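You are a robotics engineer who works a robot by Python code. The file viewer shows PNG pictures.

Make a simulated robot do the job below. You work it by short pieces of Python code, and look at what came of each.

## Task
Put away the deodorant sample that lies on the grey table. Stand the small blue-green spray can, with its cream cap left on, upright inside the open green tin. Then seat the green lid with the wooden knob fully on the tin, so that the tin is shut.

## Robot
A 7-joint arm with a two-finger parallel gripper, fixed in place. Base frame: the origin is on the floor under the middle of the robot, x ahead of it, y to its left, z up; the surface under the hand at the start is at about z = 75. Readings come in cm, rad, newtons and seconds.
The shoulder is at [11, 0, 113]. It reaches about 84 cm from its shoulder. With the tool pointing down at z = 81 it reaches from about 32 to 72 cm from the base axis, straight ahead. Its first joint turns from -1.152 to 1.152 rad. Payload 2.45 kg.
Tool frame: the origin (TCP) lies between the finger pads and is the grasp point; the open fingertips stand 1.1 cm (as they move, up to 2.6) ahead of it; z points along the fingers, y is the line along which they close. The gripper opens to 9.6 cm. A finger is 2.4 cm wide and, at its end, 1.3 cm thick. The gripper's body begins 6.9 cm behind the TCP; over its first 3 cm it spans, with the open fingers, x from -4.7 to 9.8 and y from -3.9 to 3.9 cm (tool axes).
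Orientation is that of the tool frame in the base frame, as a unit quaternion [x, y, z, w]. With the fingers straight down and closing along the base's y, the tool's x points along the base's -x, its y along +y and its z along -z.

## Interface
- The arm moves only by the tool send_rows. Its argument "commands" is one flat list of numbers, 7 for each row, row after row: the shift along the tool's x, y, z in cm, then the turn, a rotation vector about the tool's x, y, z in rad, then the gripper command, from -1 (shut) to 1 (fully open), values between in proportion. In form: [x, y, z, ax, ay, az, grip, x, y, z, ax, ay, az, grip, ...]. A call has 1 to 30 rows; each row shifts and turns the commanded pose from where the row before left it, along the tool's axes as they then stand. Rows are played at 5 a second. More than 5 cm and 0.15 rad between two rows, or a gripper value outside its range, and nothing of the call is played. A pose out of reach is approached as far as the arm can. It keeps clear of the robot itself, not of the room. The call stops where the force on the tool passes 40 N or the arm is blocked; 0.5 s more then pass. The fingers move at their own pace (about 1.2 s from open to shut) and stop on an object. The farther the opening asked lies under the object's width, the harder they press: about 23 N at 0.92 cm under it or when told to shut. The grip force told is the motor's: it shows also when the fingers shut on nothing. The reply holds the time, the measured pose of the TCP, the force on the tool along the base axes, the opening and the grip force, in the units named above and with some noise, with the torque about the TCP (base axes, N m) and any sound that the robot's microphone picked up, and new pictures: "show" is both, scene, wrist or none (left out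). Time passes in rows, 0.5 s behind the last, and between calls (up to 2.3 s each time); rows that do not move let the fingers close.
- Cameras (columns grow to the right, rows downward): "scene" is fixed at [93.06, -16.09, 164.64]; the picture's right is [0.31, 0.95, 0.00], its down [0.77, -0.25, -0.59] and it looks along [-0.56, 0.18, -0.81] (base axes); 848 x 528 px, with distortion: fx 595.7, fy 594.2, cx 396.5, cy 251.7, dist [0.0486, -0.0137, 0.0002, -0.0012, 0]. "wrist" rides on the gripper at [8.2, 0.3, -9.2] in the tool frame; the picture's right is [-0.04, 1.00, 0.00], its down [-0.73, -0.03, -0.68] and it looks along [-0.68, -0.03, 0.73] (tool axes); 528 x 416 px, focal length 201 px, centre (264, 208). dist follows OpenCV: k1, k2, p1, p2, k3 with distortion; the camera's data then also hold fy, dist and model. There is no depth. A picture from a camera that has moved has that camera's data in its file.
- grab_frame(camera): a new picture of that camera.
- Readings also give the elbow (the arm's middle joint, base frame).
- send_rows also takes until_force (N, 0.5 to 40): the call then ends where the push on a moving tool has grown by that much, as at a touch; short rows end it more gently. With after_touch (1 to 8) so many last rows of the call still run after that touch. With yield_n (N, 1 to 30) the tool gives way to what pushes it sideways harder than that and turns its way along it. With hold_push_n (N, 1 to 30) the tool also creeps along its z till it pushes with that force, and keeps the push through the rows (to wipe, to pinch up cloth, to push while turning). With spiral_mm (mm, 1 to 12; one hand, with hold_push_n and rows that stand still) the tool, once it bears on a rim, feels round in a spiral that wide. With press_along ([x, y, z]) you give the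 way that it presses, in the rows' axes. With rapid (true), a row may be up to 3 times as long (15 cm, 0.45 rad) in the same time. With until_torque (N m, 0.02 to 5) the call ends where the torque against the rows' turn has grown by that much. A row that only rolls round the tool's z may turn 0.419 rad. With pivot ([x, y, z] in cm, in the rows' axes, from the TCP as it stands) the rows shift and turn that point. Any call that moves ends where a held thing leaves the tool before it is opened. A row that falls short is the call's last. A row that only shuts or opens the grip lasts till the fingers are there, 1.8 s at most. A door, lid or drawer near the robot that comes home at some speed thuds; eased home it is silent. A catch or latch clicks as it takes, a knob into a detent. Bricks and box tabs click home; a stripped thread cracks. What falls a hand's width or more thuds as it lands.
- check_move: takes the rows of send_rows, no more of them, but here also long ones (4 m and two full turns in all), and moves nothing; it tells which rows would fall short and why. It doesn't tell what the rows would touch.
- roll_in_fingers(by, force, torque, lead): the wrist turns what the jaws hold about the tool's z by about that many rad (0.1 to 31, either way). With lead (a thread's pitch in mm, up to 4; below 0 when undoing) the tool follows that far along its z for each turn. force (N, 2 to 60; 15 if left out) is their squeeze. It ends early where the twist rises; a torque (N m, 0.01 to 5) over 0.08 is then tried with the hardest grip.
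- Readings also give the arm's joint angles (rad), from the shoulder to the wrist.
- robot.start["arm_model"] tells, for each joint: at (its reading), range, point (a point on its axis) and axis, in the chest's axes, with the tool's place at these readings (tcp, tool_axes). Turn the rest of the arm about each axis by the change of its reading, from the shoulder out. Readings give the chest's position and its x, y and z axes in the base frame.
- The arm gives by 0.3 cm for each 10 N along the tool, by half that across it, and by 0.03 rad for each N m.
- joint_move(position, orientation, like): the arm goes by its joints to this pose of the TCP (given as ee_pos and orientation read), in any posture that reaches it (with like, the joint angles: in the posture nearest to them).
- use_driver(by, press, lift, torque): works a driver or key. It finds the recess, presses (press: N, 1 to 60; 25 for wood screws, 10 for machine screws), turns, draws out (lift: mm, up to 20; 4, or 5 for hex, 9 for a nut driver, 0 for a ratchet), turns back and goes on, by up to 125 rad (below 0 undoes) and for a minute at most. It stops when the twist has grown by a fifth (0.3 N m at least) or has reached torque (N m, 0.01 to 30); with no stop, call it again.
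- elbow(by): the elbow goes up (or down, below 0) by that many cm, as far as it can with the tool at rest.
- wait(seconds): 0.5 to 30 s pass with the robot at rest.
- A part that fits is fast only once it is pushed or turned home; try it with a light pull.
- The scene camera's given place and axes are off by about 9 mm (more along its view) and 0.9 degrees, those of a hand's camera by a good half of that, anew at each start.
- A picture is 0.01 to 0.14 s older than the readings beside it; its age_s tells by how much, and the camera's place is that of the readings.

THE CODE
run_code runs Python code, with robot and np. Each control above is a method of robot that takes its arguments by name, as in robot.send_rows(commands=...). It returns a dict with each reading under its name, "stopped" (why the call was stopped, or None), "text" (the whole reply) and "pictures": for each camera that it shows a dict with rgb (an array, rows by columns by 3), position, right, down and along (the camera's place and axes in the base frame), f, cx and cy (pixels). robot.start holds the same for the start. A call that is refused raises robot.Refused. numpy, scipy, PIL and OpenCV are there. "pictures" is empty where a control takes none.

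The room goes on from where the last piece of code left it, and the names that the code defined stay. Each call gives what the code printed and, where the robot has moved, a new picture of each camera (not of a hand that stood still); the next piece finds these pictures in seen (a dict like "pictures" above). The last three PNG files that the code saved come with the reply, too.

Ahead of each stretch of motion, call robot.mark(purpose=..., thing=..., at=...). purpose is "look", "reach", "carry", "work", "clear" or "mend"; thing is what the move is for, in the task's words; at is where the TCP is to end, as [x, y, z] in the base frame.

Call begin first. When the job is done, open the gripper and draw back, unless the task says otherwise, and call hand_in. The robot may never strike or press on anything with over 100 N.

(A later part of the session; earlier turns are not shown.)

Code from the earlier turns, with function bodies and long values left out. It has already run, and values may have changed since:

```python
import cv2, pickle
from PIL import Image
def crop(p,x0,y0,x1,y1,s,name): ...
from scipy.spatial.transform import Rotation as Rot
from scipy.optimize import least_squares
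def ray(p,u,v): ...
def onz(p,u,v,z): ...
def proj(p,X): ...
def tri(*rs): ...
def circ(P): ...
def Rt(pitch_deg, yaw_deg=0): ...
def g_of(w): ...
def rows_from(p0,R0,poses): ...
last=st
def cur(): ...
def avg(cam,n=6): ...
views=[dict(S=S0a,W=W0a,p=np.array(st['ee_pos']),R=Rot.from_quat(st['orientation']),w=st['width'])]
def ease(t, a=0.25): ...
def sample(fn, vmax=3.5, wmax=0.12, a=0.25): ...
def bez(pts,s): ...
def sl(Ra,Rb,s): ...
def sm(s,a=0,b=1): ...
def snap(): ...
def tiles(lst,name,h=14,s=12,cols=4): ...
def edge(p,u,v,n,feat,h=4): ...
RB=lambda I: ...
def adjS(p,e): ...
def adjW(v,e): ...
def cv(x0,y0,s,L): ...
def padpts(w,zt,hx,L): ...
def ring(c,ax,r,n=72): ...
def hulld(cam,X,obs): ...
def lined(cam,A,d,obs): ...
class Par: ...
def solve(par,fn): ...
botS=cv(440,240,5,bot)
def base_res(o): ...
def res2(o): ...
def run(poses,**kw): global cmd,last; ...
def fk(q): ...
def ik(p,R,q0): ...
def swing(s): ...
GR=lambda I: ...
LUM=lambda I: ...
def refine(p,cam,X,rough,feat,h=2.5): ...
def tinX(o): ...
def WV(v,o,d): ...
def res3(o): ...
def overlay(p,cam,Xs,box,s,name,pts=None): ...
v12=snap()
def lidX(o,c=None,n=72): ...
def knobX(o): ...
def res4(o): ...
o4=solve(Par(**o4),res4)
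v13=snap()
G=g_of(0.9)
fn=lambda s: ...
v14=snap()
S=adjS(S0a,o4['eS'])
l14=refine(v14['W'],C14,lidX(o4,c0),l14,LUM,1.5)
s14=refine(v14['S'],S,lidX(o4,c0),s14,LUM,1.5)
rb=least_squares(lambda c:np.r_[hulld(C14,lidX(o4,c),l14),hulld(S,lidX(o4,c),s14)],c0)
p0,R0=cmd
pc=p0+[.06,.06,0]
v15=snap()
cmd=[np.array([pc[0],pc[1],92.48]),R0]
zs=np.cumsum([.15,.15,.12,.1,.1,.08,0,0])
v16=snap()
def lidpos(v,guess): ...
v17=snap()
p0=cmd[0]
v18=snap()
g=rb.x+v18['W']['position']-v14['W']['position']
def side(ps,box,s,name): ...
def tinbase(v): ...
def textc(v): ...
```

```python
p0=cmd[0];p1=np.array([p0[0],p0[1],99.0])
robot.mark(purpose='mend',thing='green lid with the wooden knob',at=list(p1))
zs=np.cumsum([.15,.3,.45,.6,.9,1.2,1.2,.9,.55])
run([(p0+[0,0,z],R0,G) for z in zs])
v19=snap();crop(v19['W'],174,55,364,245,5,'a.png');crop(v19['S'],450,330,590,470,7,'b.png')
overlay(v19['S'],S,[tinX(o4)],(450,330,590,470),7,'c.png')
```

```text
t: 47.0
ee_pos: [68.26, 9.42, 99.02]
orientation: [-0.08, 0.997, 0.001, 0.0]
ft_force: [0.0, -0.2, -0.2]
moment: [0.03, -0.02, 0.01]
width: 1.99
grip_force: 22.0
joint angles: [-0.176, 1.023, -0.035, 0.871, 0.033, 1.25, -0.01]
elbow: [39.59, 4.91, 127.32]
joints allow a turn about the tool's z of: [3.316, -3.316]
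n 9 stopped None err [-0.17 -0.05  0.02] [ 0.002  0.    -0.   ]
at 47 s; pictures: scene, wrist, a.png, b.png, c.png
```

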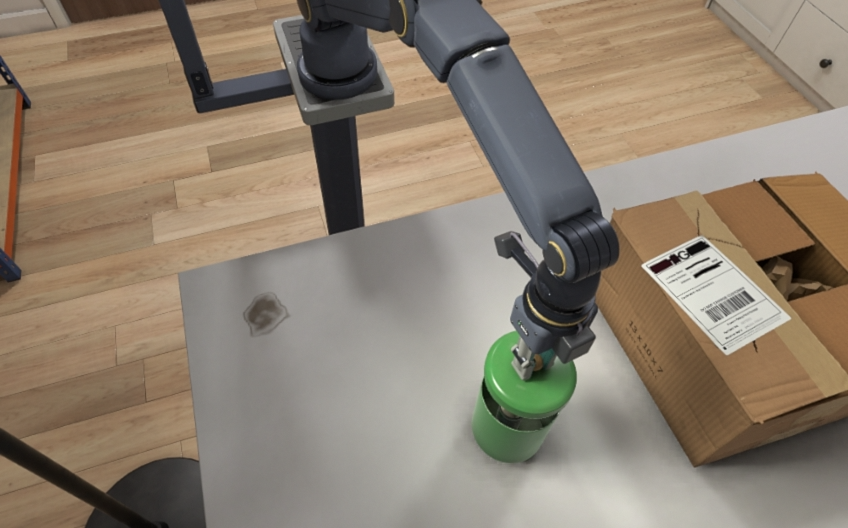

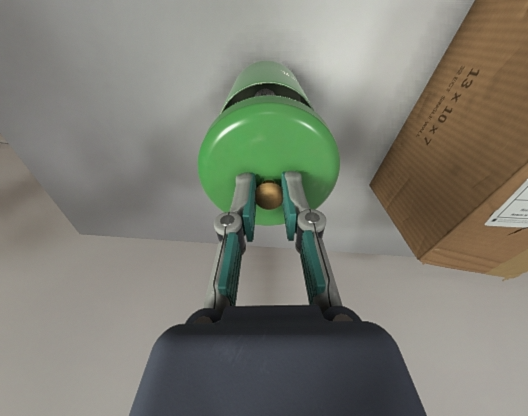

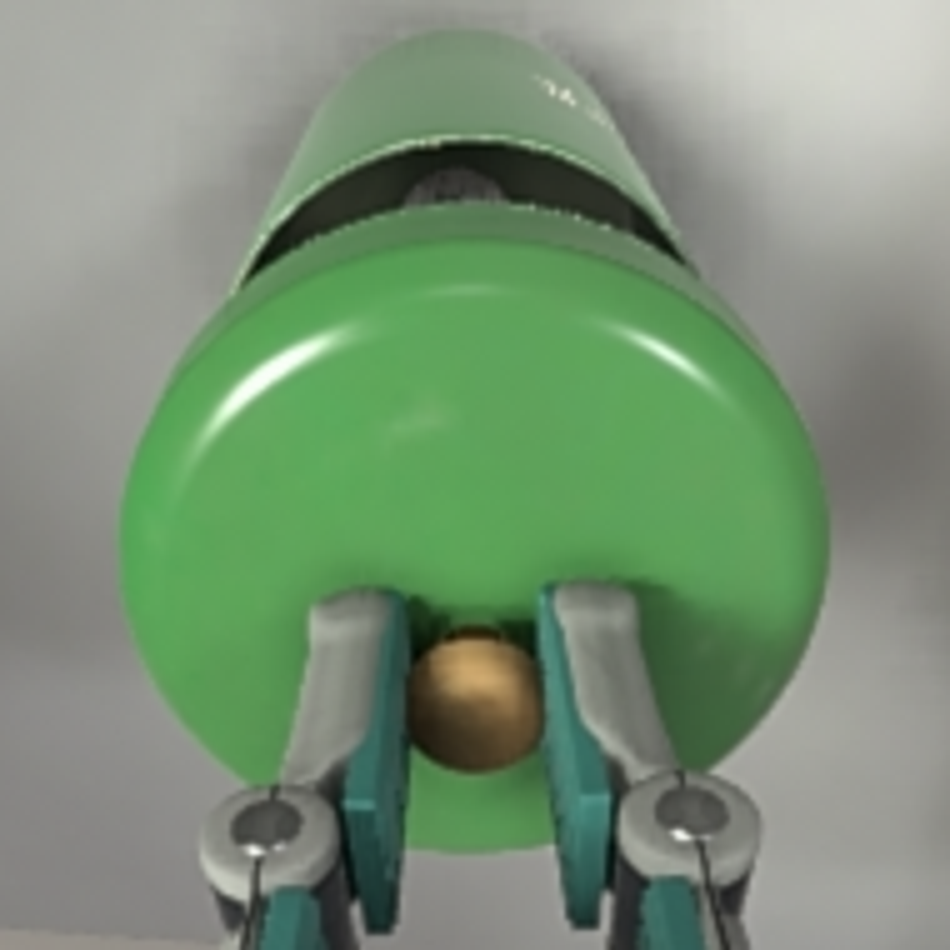

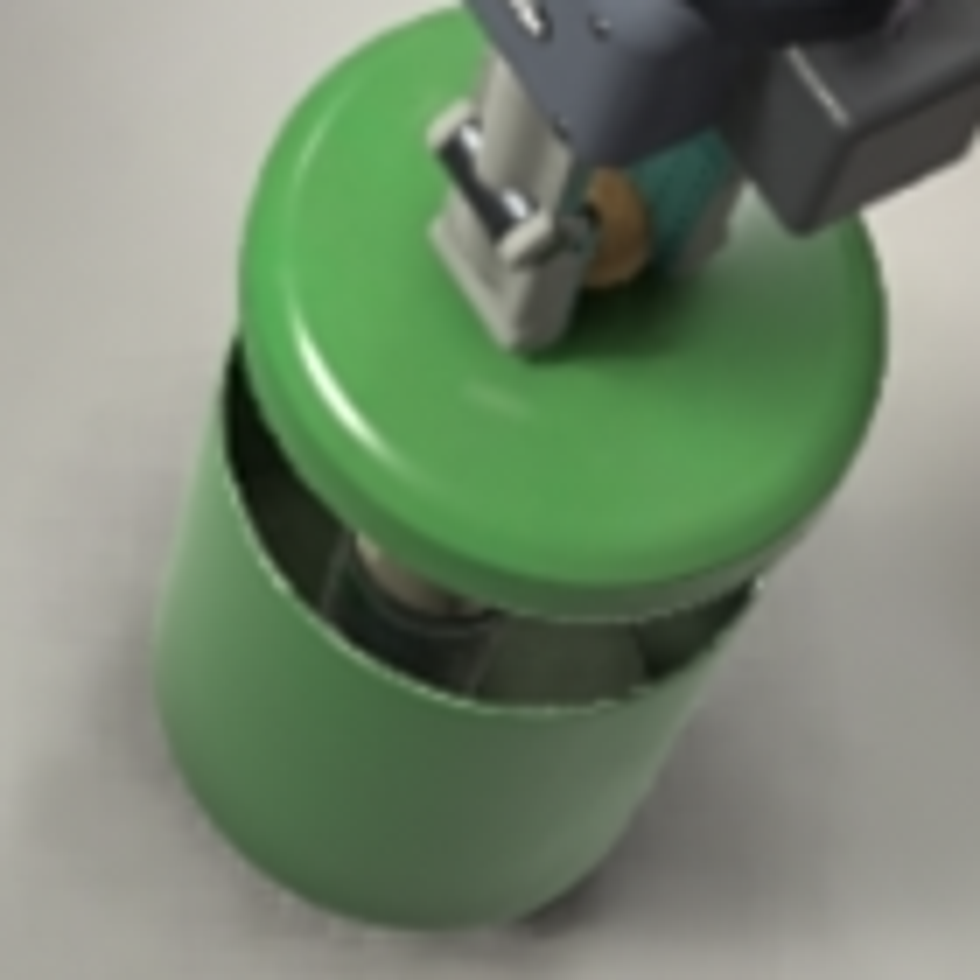

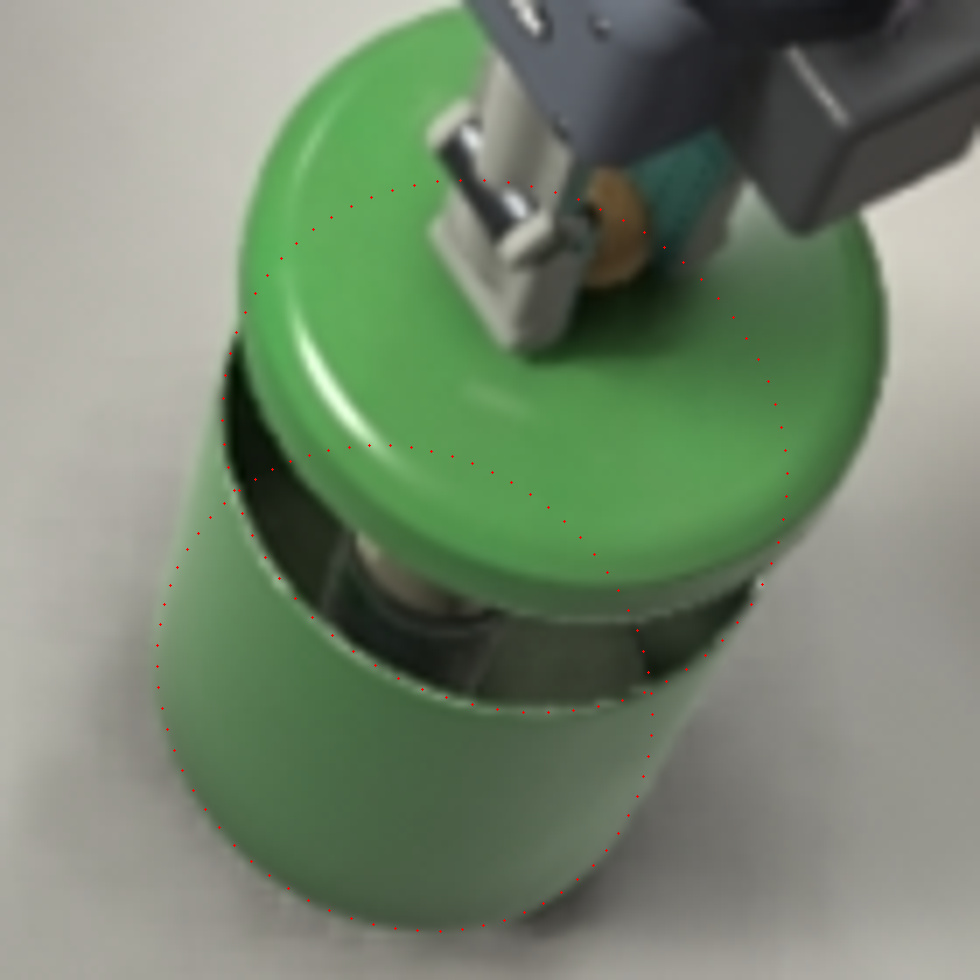

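```python
X=tinX(o4)
def tin_xy(v):
    P=proj(S,X[:72]);pts=P[(P[:,1]>398)&(P[:,0]<548)]
    a=refine(v['S'],S,X[:72],pts,LUM,2)
    b=refine(v['S'],S,X,np.r_[botS[:6],[[475,408],[478,398],[545,439],[548,434]]],LUM,2)
    f=lambda d:np.r_[hulld(S,X[:72]+np.r_[d,0],a),hulld(S,X+np.r_[d,0],b)]
    return least_squares(f,[0,0],loss='soft_l1',f_scale=.3).x
for v in(views[0],v12,v13,v19):print(tin_xy(v))
g=rb.x+v19['W']['position']-v14['W']['position'];print(g)
def Rc(v):W=v['W'];return Rot.from_matrix(np.c_[W['right'],W['down'],W['along']])
for v in(v14,v15,v16,v17,v18,v19):print(((Rc(v)*Rc(v13).inv()).as_rotvec()*1000).round(1),rb.x+v['W']['position']-v14['W']['position'])
# has the lid turned in the fingers?
for v in(v13,v14,v19):
    C=adjW(v,o4['eW']);g=rb.x+v['W']['position']-v14['W']['position']
    print((refine(v['W'],C,lidX(o4,g),l14,LUM,2)-l14).round(2).T)
```

```text
[0.064 0.061]
[-0.     0.073]
[0.001 0.075]
[-0.058  0.076]
[68.439  9.46  93.605]
[2.1 1.7 2.1] [68.359  9.3   89.265]
[0.4 2.6 0.3] [68.519  9.41  87.135]
[ 2.3 -0.3  0.4] [68.399  9.3   87.035]
[ 2.8 -1.8  0.5] [68.409  9.3   87.015]
[3.7 0.7 2. ] [68.249  9.35  87.185]
[ 3.2 -0.6  1.9] [68.439  9.46  93.605]
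[[ 1.07  0.28  0.1  -0.1   0.   -0.06  0.   -0.   -0.01  0.    0.26  0.   -0.6  -0.36 -0.85]
 [ 0.54  0.11  0.    0.03  0.    0.08  0.   -0.1  -0.1   0.    0.16  0.    0.08  0.18  0.52]]
[[ 0.09  0.    0.   -0.1   0.    0.06  0.    0.    0.    0.07  0.36  0.1   0.   -0.18 -0.26]
 [ 0.05  0.    0.    0.03  0.   -0.08  0.    0.    0.    0.07  0.18  0.02  0.    0.09  0.16]]
[[ 0.    0.    0.    0.19  0.08  0.13  0.01 -0.    0.    0.07  0.34  0.1   0.   -0.18 -0.43]
 [ 0.    0.    0.   -0.05 -0.06 -0.15 -0.1  -0.1   0.    0.07  0.21  0.02  0.    0.09  0.26]]
at 47 s; pictures: none, as the robot has not moved
```

```python
p0=cmd[0];p1=np.array([68.35,9.42,94.3])
robot.mark(purpose='work',thing='green lid with the wooden knob',at=[68.35,9.42,92.3])
run(sample(lambda s:(bez([p0,p1+[0,0,2],p1],s),R0,G),vmax=1.2))
g=rb.x+robot.grab_frame(camera='wrist')['pictures']['wrist']['position']-v14['W']['position'];print('lid',g)
d=np.clip(np.array([68.37,9.33])-g[:2],-.08,.08)*.5;pc=p1+np.r_[d,0]
run([(pc-[0,0,z],R0,G) for z in np.cumsum([.25,.2,.2,.3,.3,.25,.15])],until_force=5)
if not last['stopped']:
    v20=snap();print('lid',rb.x+v20['W']['position']-v14['W']['position'])
    p0=cmd[0]
    run([(p0+[-.1*max(z-.3,0),0,-z],R0,G) for z in np.cumsum([.15,.15,.2,.2,.2,.2,.2,.2,.1,0,0])])
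    v21=snap();g=rb.x+v21['W']['position']-v14['W']['position'];print(g,lidpos(v21,g))
    crop(v21['S'],450,330,590,470,7,'b.png')
```

```text
t: 48.5
ee_pos: [68.31, 9.5, 94.3]
orientation: [-0.08, 0.997, 0.001, 0.0]
ft_force: [-0.6, 1.0, -1.1]
moment: [0.0, 0.02, 0.03]
width: 1.99
grip_force: 21.7
joint angles: [-0.175, 1.086, -0.033, 0.908, 0.035, 1.148, -0.012]
elbow: [40.6, 5.03, 125.4]
joints allow a turn about the tool's z of: [3.316, -3.316]
n 6 stopped None err [-0.04  0.08  0.  ] [ 0.002  0.    -0.   ]
lid [68.449  9.33  88.835]
t: 50.2
ee_pos: [68.21, 9.49, 92.63]
orientation: [-0.08, 0.997, 0.001, 0.0]
ft_force: [0.0, -0.9, -0.5]
moment: [0.0, 0.0, 0.02]
width: 1.99
grip_force: 21.9
joint angles: [-0.176, 1.105, -0.031, 0.927, 0.035, 1.112, -0.01]
elbow: [40.85, 5.42, 125.31]
joints allow a turn about the tool's z of: [3.316, -3.316]
n 7 stopped None err [-0.101  0.07  -0.02 ] [ 0.002  0.    -0.   ]
lid [68.159  9.35  87.165]
t: 52.5
ee_pos: [68.26, 9.22, 92.29]
orientation: [-0.079, 0.997, 0.0, 0.002]
ft_force: [-5.2, 0.1, 25.2]
mean force: [-4.38, -0.04, 25.32]
moment: [-0.05, 0.12, 0.02]
width: 1.99
grip_force: 21.3
joint angles: [-0.175, 1.11, -0.031, 0.929, 0.035, 1.1, -0.012]
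elbow: [40.65, 4.97, 125.04]
joints allow a turn about the tool's z of: [3.316, -3.316]
heard: snap
n 11 stopped None err [ 0.079 -0.2    1.24 ] [ 0.    -0.004 -0.002]
[68.179  9.38  86.955] (array([68.243,  9.347, 87.021]), array([68.252,  9.348, 87.014]), np.float64(0.5672037793323055))
at 53 s; pictures: scene, wrist, b.png
```

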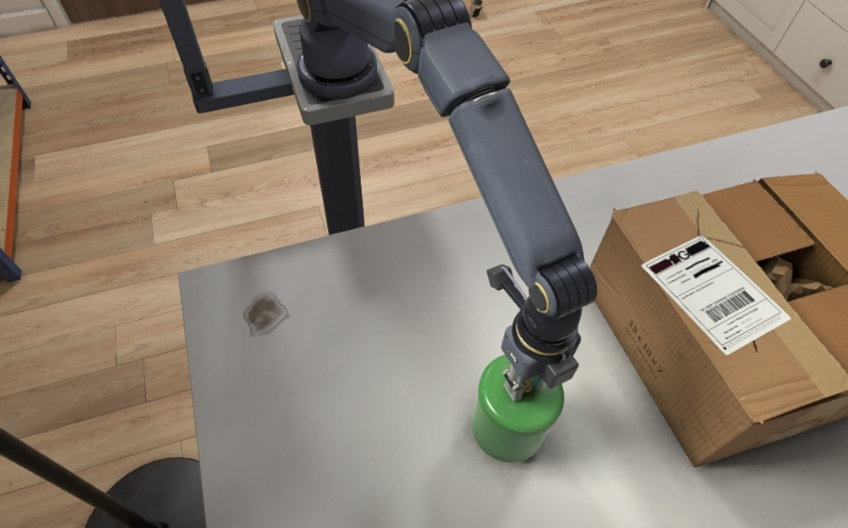

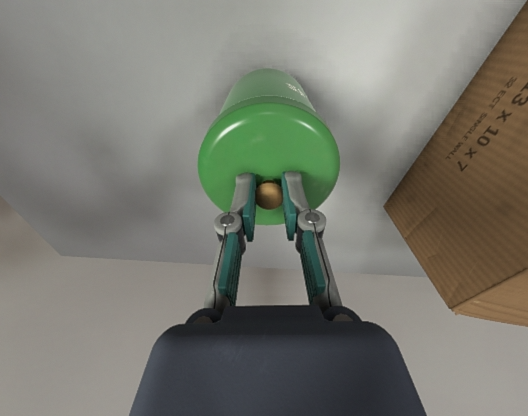

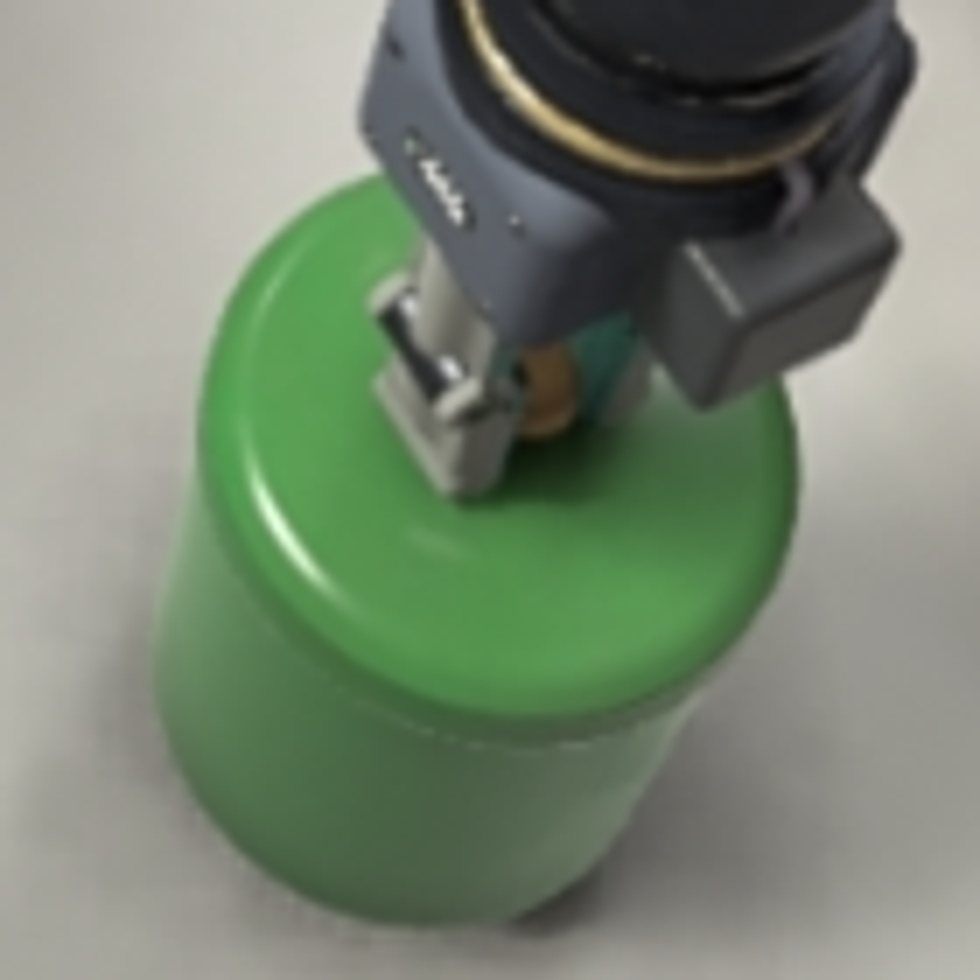

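```python
p0=cmd[0];print(p0)
robot.mark(purpose='work',thing='green lid with the wooden knob',at=[68.3,9.42,92.3])
run([(p0+[.11*z,0,z],R0,G) for z in np.cumsum([.2,.3,.3,.2,.1,0,0])])
v22=snap();g=rb.x+v22['W']['position']-v14['W']['position'];print(g,lidpos(v22,g))
```

```text
[68.181  9.42  91.05 ]
t: 54.0
ee_pos: [68.28, 9.22, 92.3]
orientation: [-0.079, 0.997, 0.001, 0.001]
ft_force: [-1.8, -0.2, 3.6]
mean force: [-1.56, 0.15, 3.79]
moment: [-0.03, -0.03, -0.01]
width: 1.99
grip_force: 21.4
joint angles: [-0.175, 1.112, -0.031, 0.923, 0.033, 1.107, -0.012]
elbow: [40.66, 5.35, 124.94]
joints allow a turn about the tool's z of: [3.316, -3.316]
n 7 stopped None err [-0.022 -0.2    0.15 ] [ 0.002 -0.002 -0.002]
[68.319  9.43  86.915] (array([68.338,  9.377, 86.945]), array([68.345,  9.377, 86.94 ]), np.float64(0.36108242263682305))
at 54 s; pictures: scene, wrist
```

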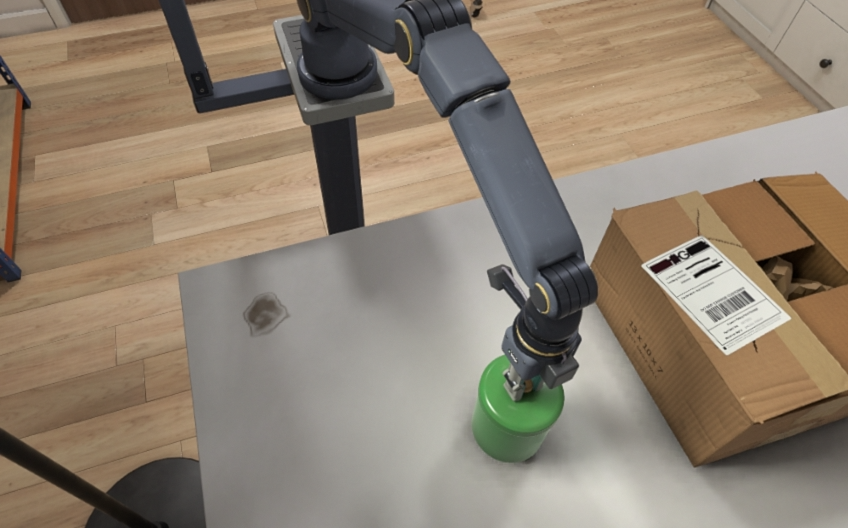

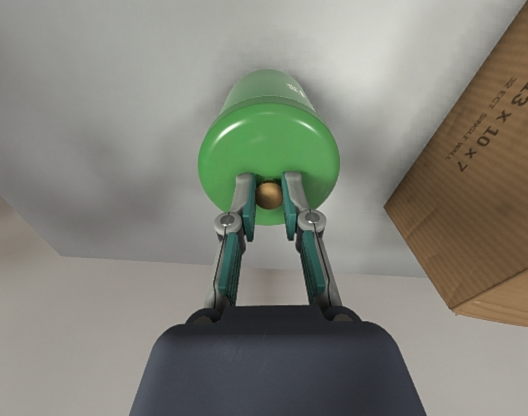

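```python
p0=cmd[0]
run([(p0+[-.1*z,0,z],R0,G) for z in np.cumsum([.1,.08,.05,.03,0,0,0,0])])
v23=snap();g=rb.x+v23['W']['position']-v14['W']['position'];print(g,lidpos(v23,g))
for v in(v17,v18,v21,v22,v23):print(np.array(tinbase(v)),np.array(textc(v)))
```

```text
t: 55.7
ee_pos: [68.16, 9.34, 92.37]
orientation: [-0.079, 0.997, 0.001, 0.0]
ft_force: [-1.2, -0.5, 0.7]
mean force: [-0.14, 0.45, 0.0]
moment: [-0.01, -0.06, -0.01]
width: 1.99
grip_force: 21.8
joint angles: [-0.175, 1.108, -0.031, 0.929, 0.033, 1.105, -0.012]
elbow: [40.6, 5.12, 124.76]
joints allow a turn about the tool's z of: [3.316, -3.316]
n 8 stopped None err [-0.116 -0.08  -0.04 ] [ 0.002  0.    -0.002]
[68.109  9.35  86.925] (array([68.15 ,  9.34 , 86.969]), array([68.156,  9.34 , 86.965]), np.float64(0.5336145551650339))
[459.35  69.2 ] [295.35   88.786]
[458.8    69.457] [295.828  88.449]
[458.575  68.671] [295.462  88.349]
[458.675  69.271] [295.506  88.738]
[458.375  69.629] [295.014  88.565]
at 56 s; pictures: scene, wrist
```

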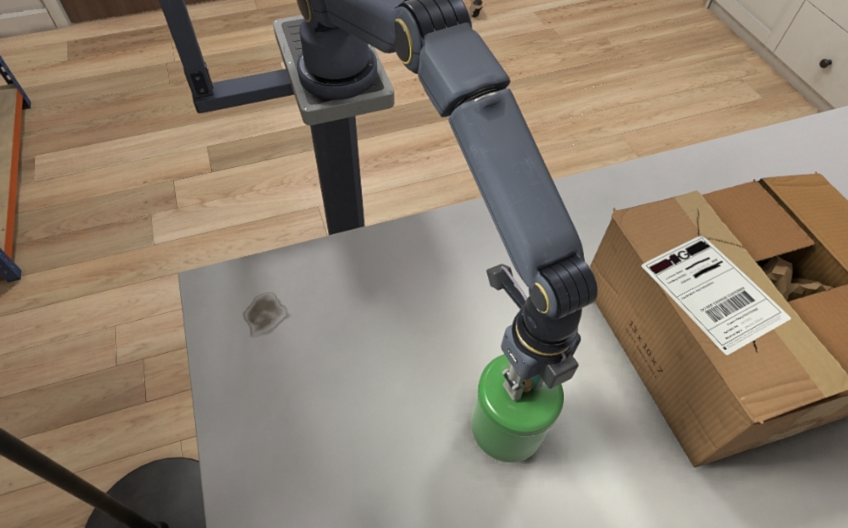

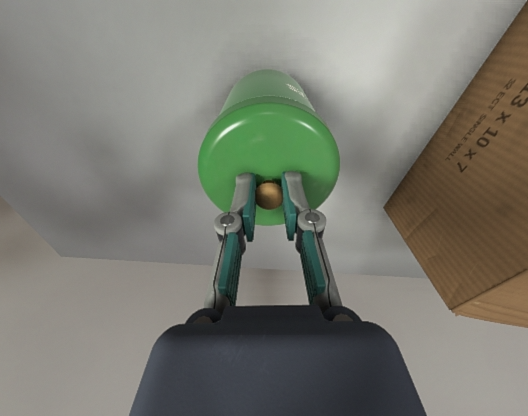

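```python
p0=cmd[0]
run([(p0+[0,0,z],R0,G) for z in np.cumsum([.04,.03,.02,0,0,0,0,0])])
v24=snap();g=rb.x+v24['W']['position']-v14['W']['position'];print(g,lidpos(v24,g))
for v in(v22,v23,v24):print(np.array(tinbase(v)),np.array(textc(v)))
```

```text
t: 57.4
ee_pos: [68.18, 9.31, 92.41]
orientation: [-0.079, 0.997, 0.001, 0.0]
ft_force: [0.0, -0.8, 0.2]
mean force: [-0.29, 0.2, 0.37]
moment: [-0.04, -0.01, -0.03]
width: 1.99
grip_force: 22.0
joint angles: [-0.175, 1.107, -0.031, 0.927, 0.033, 1.108, -0.012]
elbow: [40.62, 5.33, 125.06]
joints allow a turn about the tool's z of: [3.316, -3.316]
heard: pop
n 8 stopped None err [-0.096 -0.11  -0.09 ] [ 0.002  0.    -0.002]
[68.229  9.31  87.105] (array([68.254,  9.285, 87.127]), array([68.255,  9.284, 87.127]), np.float64(0.2933448319718753))
[458.675  69.271] [295.506  88.738]
[458.375  69.629] [295.014  88.565]
[458.325  69.529] [295.294  88.6  ]
at 57 s; pictures: scene, wrist
```

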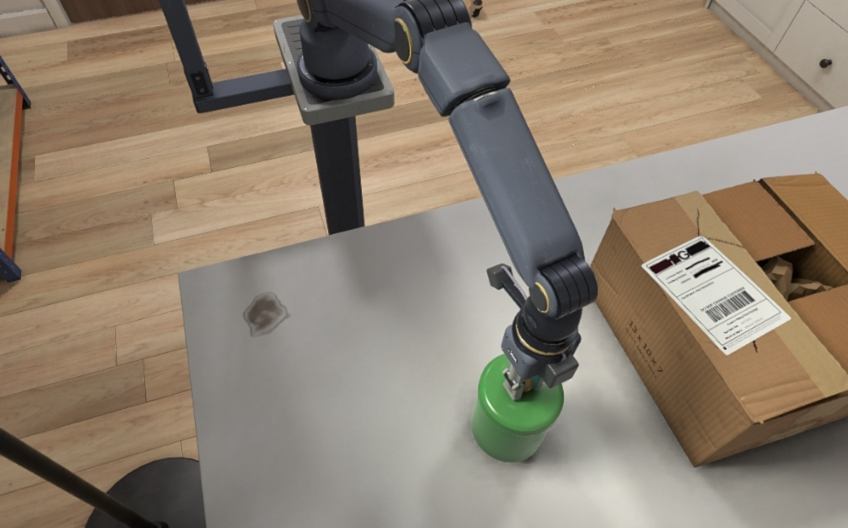

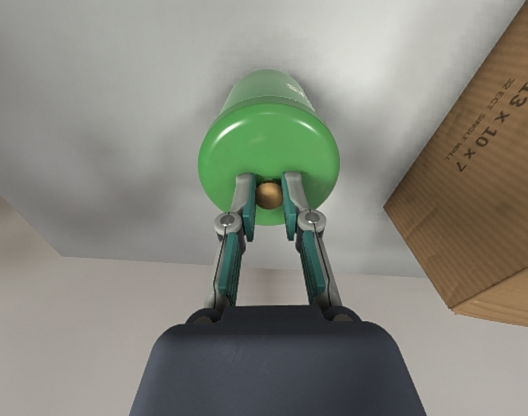

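```python
p0=cmd[0];print(p0)
robot.mark(purpose='mend',thing='green lid with the wooden knob',at=[p0[0],p0[1],94.5])
run([(p0+[0,0,z],R0,G) for z in np.cumsum([.25,.5,.6,.45,.2])])
g=rb.x+robot.grab_frame(camera='wrist')['pictures']['wrist']['position']-v14['W']['position'];print('lid',g)
pc=cmd[0]
robot.mark(purpose='work',thing='green lid with the wooden knob',at=[pc[0],pc[1],92.3])
run([(pc-[0,0,z],R0,G) for z in np.cumsum([.25,.25,.2,.25,.35,.35,.25])],until_force=5)
if not last['stopped']:
    p0=cmd[0]
    run([(p0+[-.14*max(z-.25,0),0,-z],R0,G) for z in np.cumsum([.15,.2,.25,.3,.3,.3,.25,.15,0,0])])
    v25=snap();g=rb.x+v25['W']['position']-v14['W']['position'];print(g,lidpos(v25,g))
    crop(v25['S'],450,330,590,470,7,'b.png')
```

```text
[68.276  9.42  92.5  ]
t: 58.7
ee_pos: [68.26, 9.29, 94.5]
orientation: [-0.079, 0.997, 0.001, 0.0]
ft_force: [-0.5, 1.0, -0.9]
moment: [0.0, 0.02, 0.0]
width: 1.99
grip_force: 21.9
joint angles: [-0.175, 1.075, -0.031, 0.922, 0.033, 1.145, -0.012]
elbow: [40.14, 4.92, 125.98]
joints allow a turn about the tool's z of: [3.316, -3.316]
n 5 stopped None err [-0.016 -0.13   0.   ] [ 0.002  0.    -0.002]
lid [68.229  9.29  89.035]
t: 60.5
ee_pos: [68.08, 9.29, 92.54]
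orientation: [-0.079, 0.997, 0.001, 0.0]
ft_force: [0.3, 0.2, 0.0]
moment: [-0.03, 0.01, -0.01]
width: 1.99
grip_force: 21.9
joint angles: [-0.175, 1.107, -0.03, 0.925, 0.033, 1.112, -0.012]
elbow: [40.17, 5.07, 124.74]
joints allow a turn about the tool's z of: [3.316, -3.316]
n 7 stopped None err [-0.196 -0.13  -0.06 ] [ 0.002  0.    -0.002]
t: 62.6
ee_pos: [68.24, 9.35, 92.32]
orientation: [-0.078, 0.997, 0.001, 0.004]
ft_force: [-3.9, -0.9, 31.1]
mean force: [-4.31, -0.54, 32.48]
moment: [-0.04, 0.27, 0.02]
width: 1.99
grip_force: 21.7
joint angles: [-0.175, 1.107, -0.031, 0.932, 0.031, 1.096, -0.01]
elbow: [40.73, 5.33, 124.98]
joints allow a turn about the tool's z of: [3.316, -3.316]
heard: snap
n 10 stopped None err [ 0.195 -0.07   1.62 ] [ 0.003 -0.008 -0.004]
[68.229  9.33  86.895] (array([68.29 ,  9.291, 86.962]), array([68.298,  9.292, 86.954]), np.float64(0.3078220730609263))
at 63 s; pictures: scene, wrist, b.png
```

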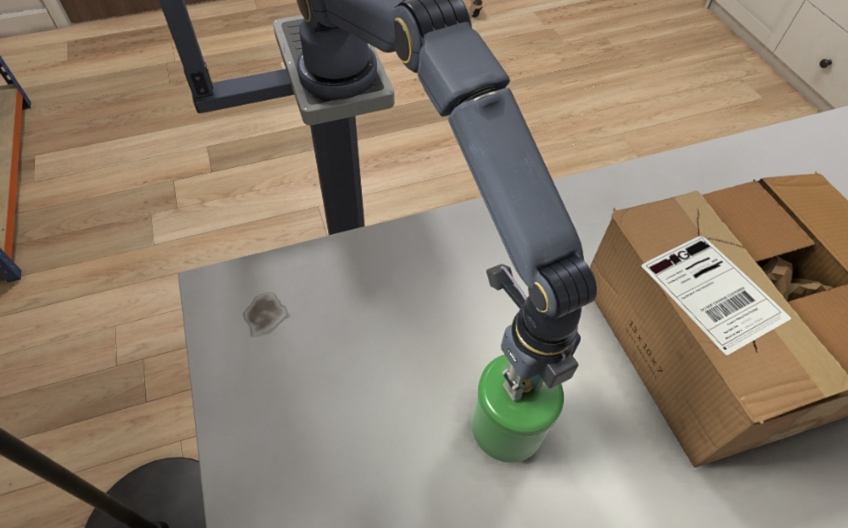

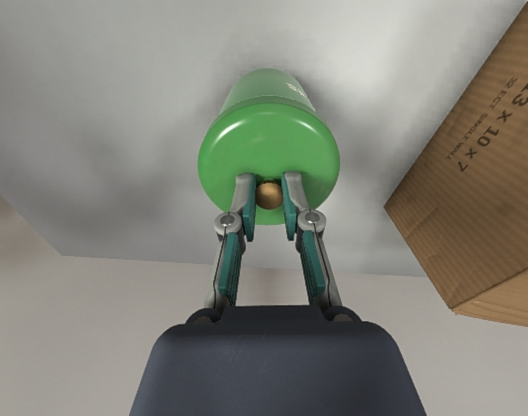

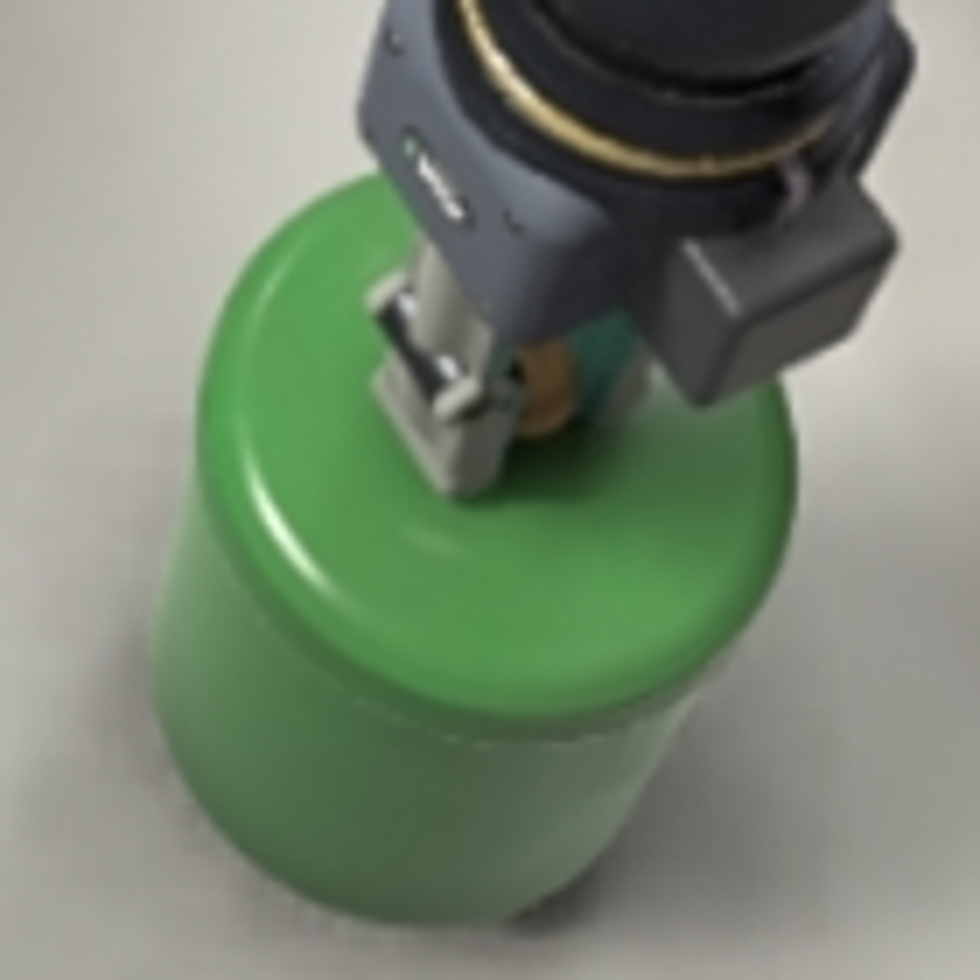

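```python
p0=cmd[0];print(p0)
pe=np.array([60,9.4,106.])
robot.mark(purpose='clear',thing='green lid with the wooden knob',at=list(pe))
ps=[(p0+[.13*z,0,z],R0,G) for z in np.cumsum([.3,.4,.4,.25,.1])]
run(ps+[(ps[-1][0],R0,g_of(4.8))])
v26=snap()
if 'pop' not in last['text'] and last['width']>4:
    p0=cmd[0]
    run(sample(lambda s:(bez([p0,p0+[0,0,8],pe],s),R0,g_of(4.8+4.8*sm(s,0,.5))),vmax=3))
    v27=snap();crop(v27['S'],450,330,590,470,7,'b.png');crop(v27['W'],190,75,330,215,7,'a.png')
```

```text
[68.045  9.42  90.7  ]
t: 64.5
ee_pos: [68.22, 9.43, 92.19]
orientation: [-0.08, 0.997, 0.0, 0.001]
ft_force: [0.2, 1.1, 2.0]
moment: [0.03, 0.03, 0.0]
width: 4.78
grip_force: 0.1
joint angles: [-0.175, 1.112, -0.03, 0.929, 0.031, 1.1, -0.01]
elbow: [40.69, 5.06, 124.59]
joints allow a turn about the tool's z of: [3.316, -3.316]
n 6 stopped None err [-0.013  0.01   0.04 ] [ 0.    -0.002 -0.   ]
t: 66.6
ee_pos: [59.8, 9.39, 105.91]
orientation: [-0.079, 0.997, 0.001, 0.002]
ft_force: [-0.6, 0.7, -0.4]
moment: [0.0, 0.02, 0.03]
width: 9.6
grip_force: 0.1
joint angles: [-0.209, 0.634, -0.031, 1.361, 0.021, 1.14, 0.017]
elbow: [31.9, 4.25, 137.3]
joints allow a turn about the tool's z of: [3.491, -3.665]
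n 8 stopped None err [-0.2  -0.01 -0.09] [ 0.002 -0.004 -0.002]
at 67 s; pictures: scene, wrist, b.png, a.png
```

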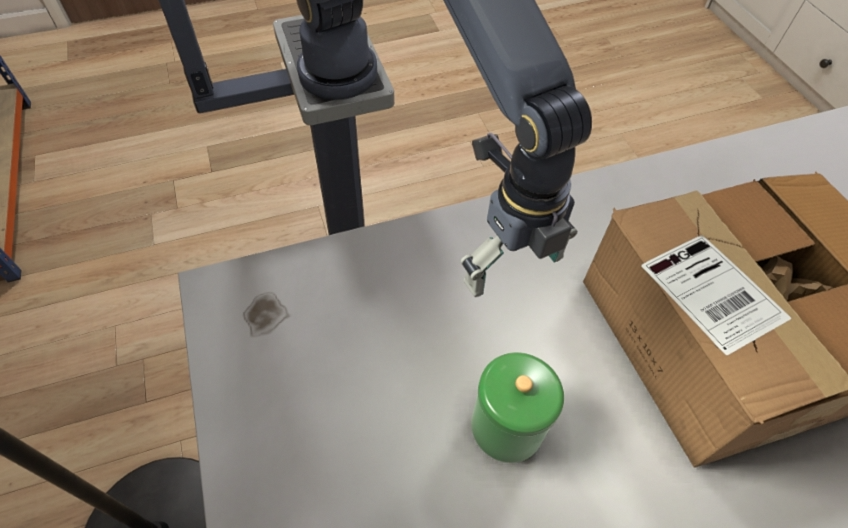

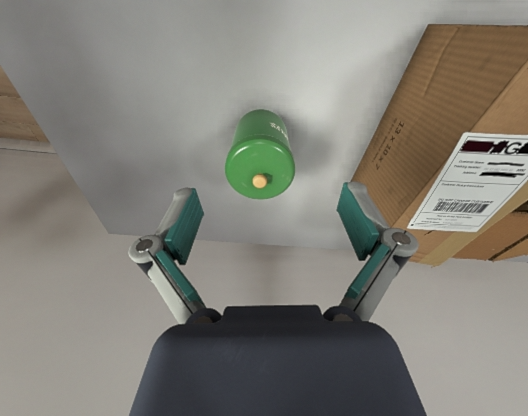

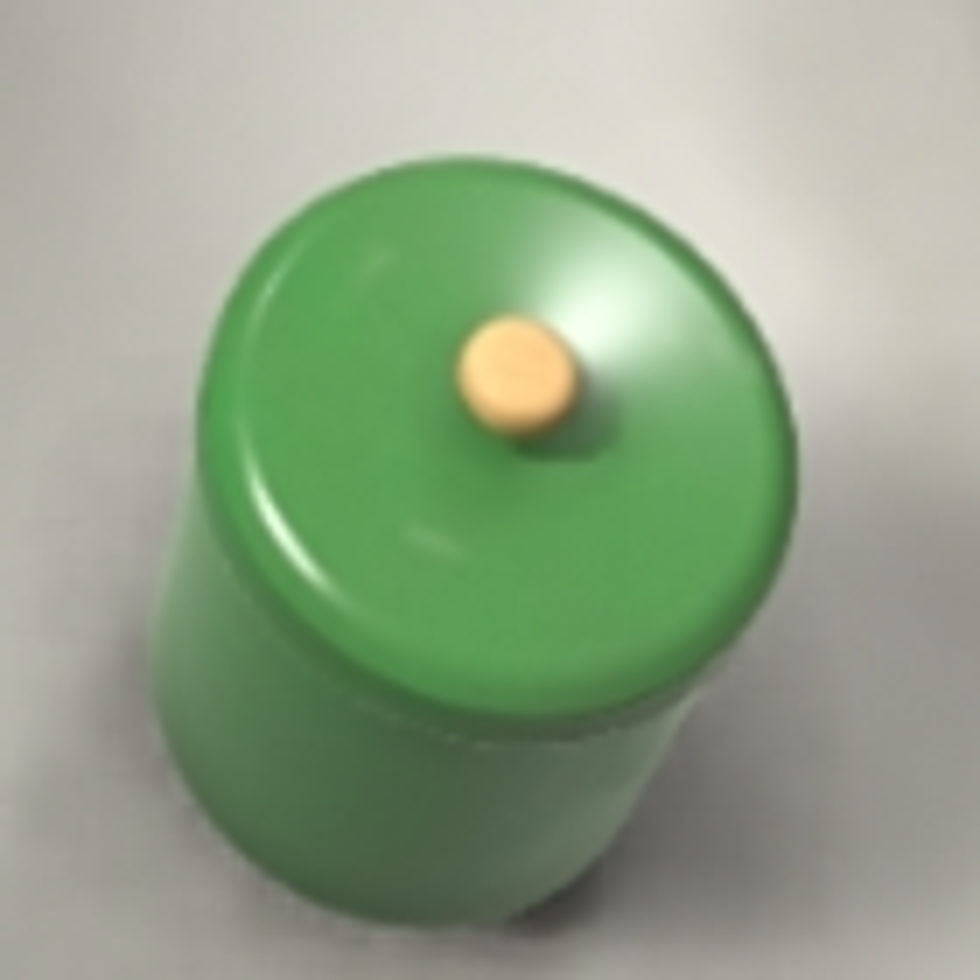

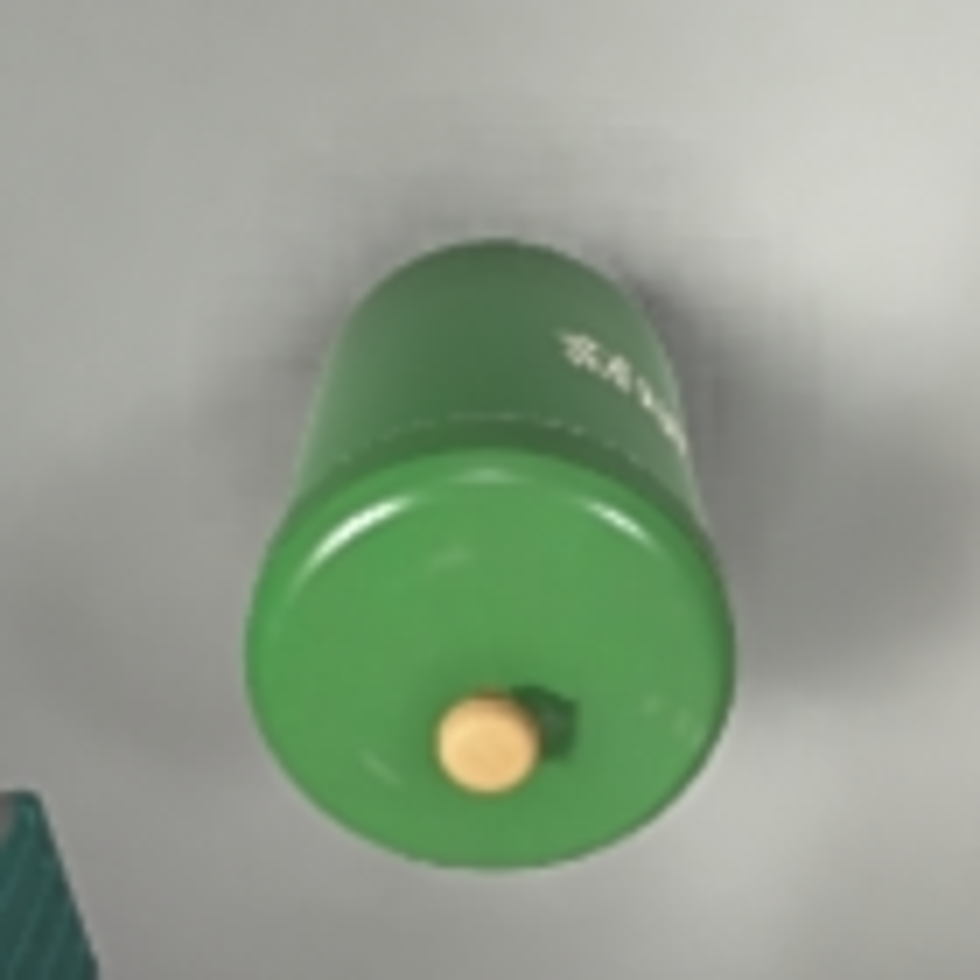

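```python
r=robot.wait(seconds=2);print([l for l in r['text'].split('\n') if 'heard' in l] or 'no sound')
Sf=avg('scene')[0]
g=np.array([68.29,9.29,86.96]);s0=s14+(proj(S,g)-proj(S,rb.x))
a=refine(v25['S'],S,lidX(o4,g),s0,LUM,2);b=refine(Sf,S,lidX(o4,g),s0,LUM,2)
print('lid outline shift, px',(b-a).round(2).T)
```

```text
no sound
lid outline shift, px [[ 0.    0.    0.08  0.    0.    0.    0.1   0.    0.1   0.  ]
 [ 0.    0.    0.06  0.    0.    0.   -0.02  0.    0.03  0.  ]]
at 69 s; pictures: scene, wrist
```

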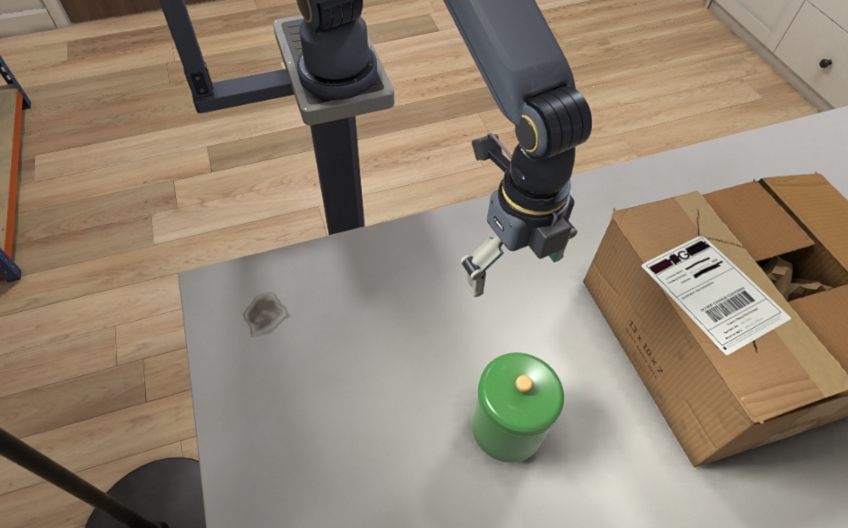

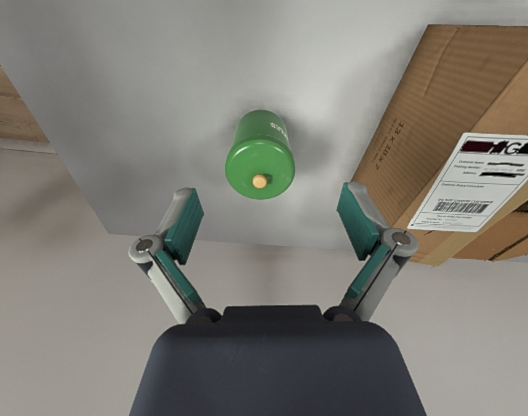

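Request:
hand_in()

```text
Handed in.
```

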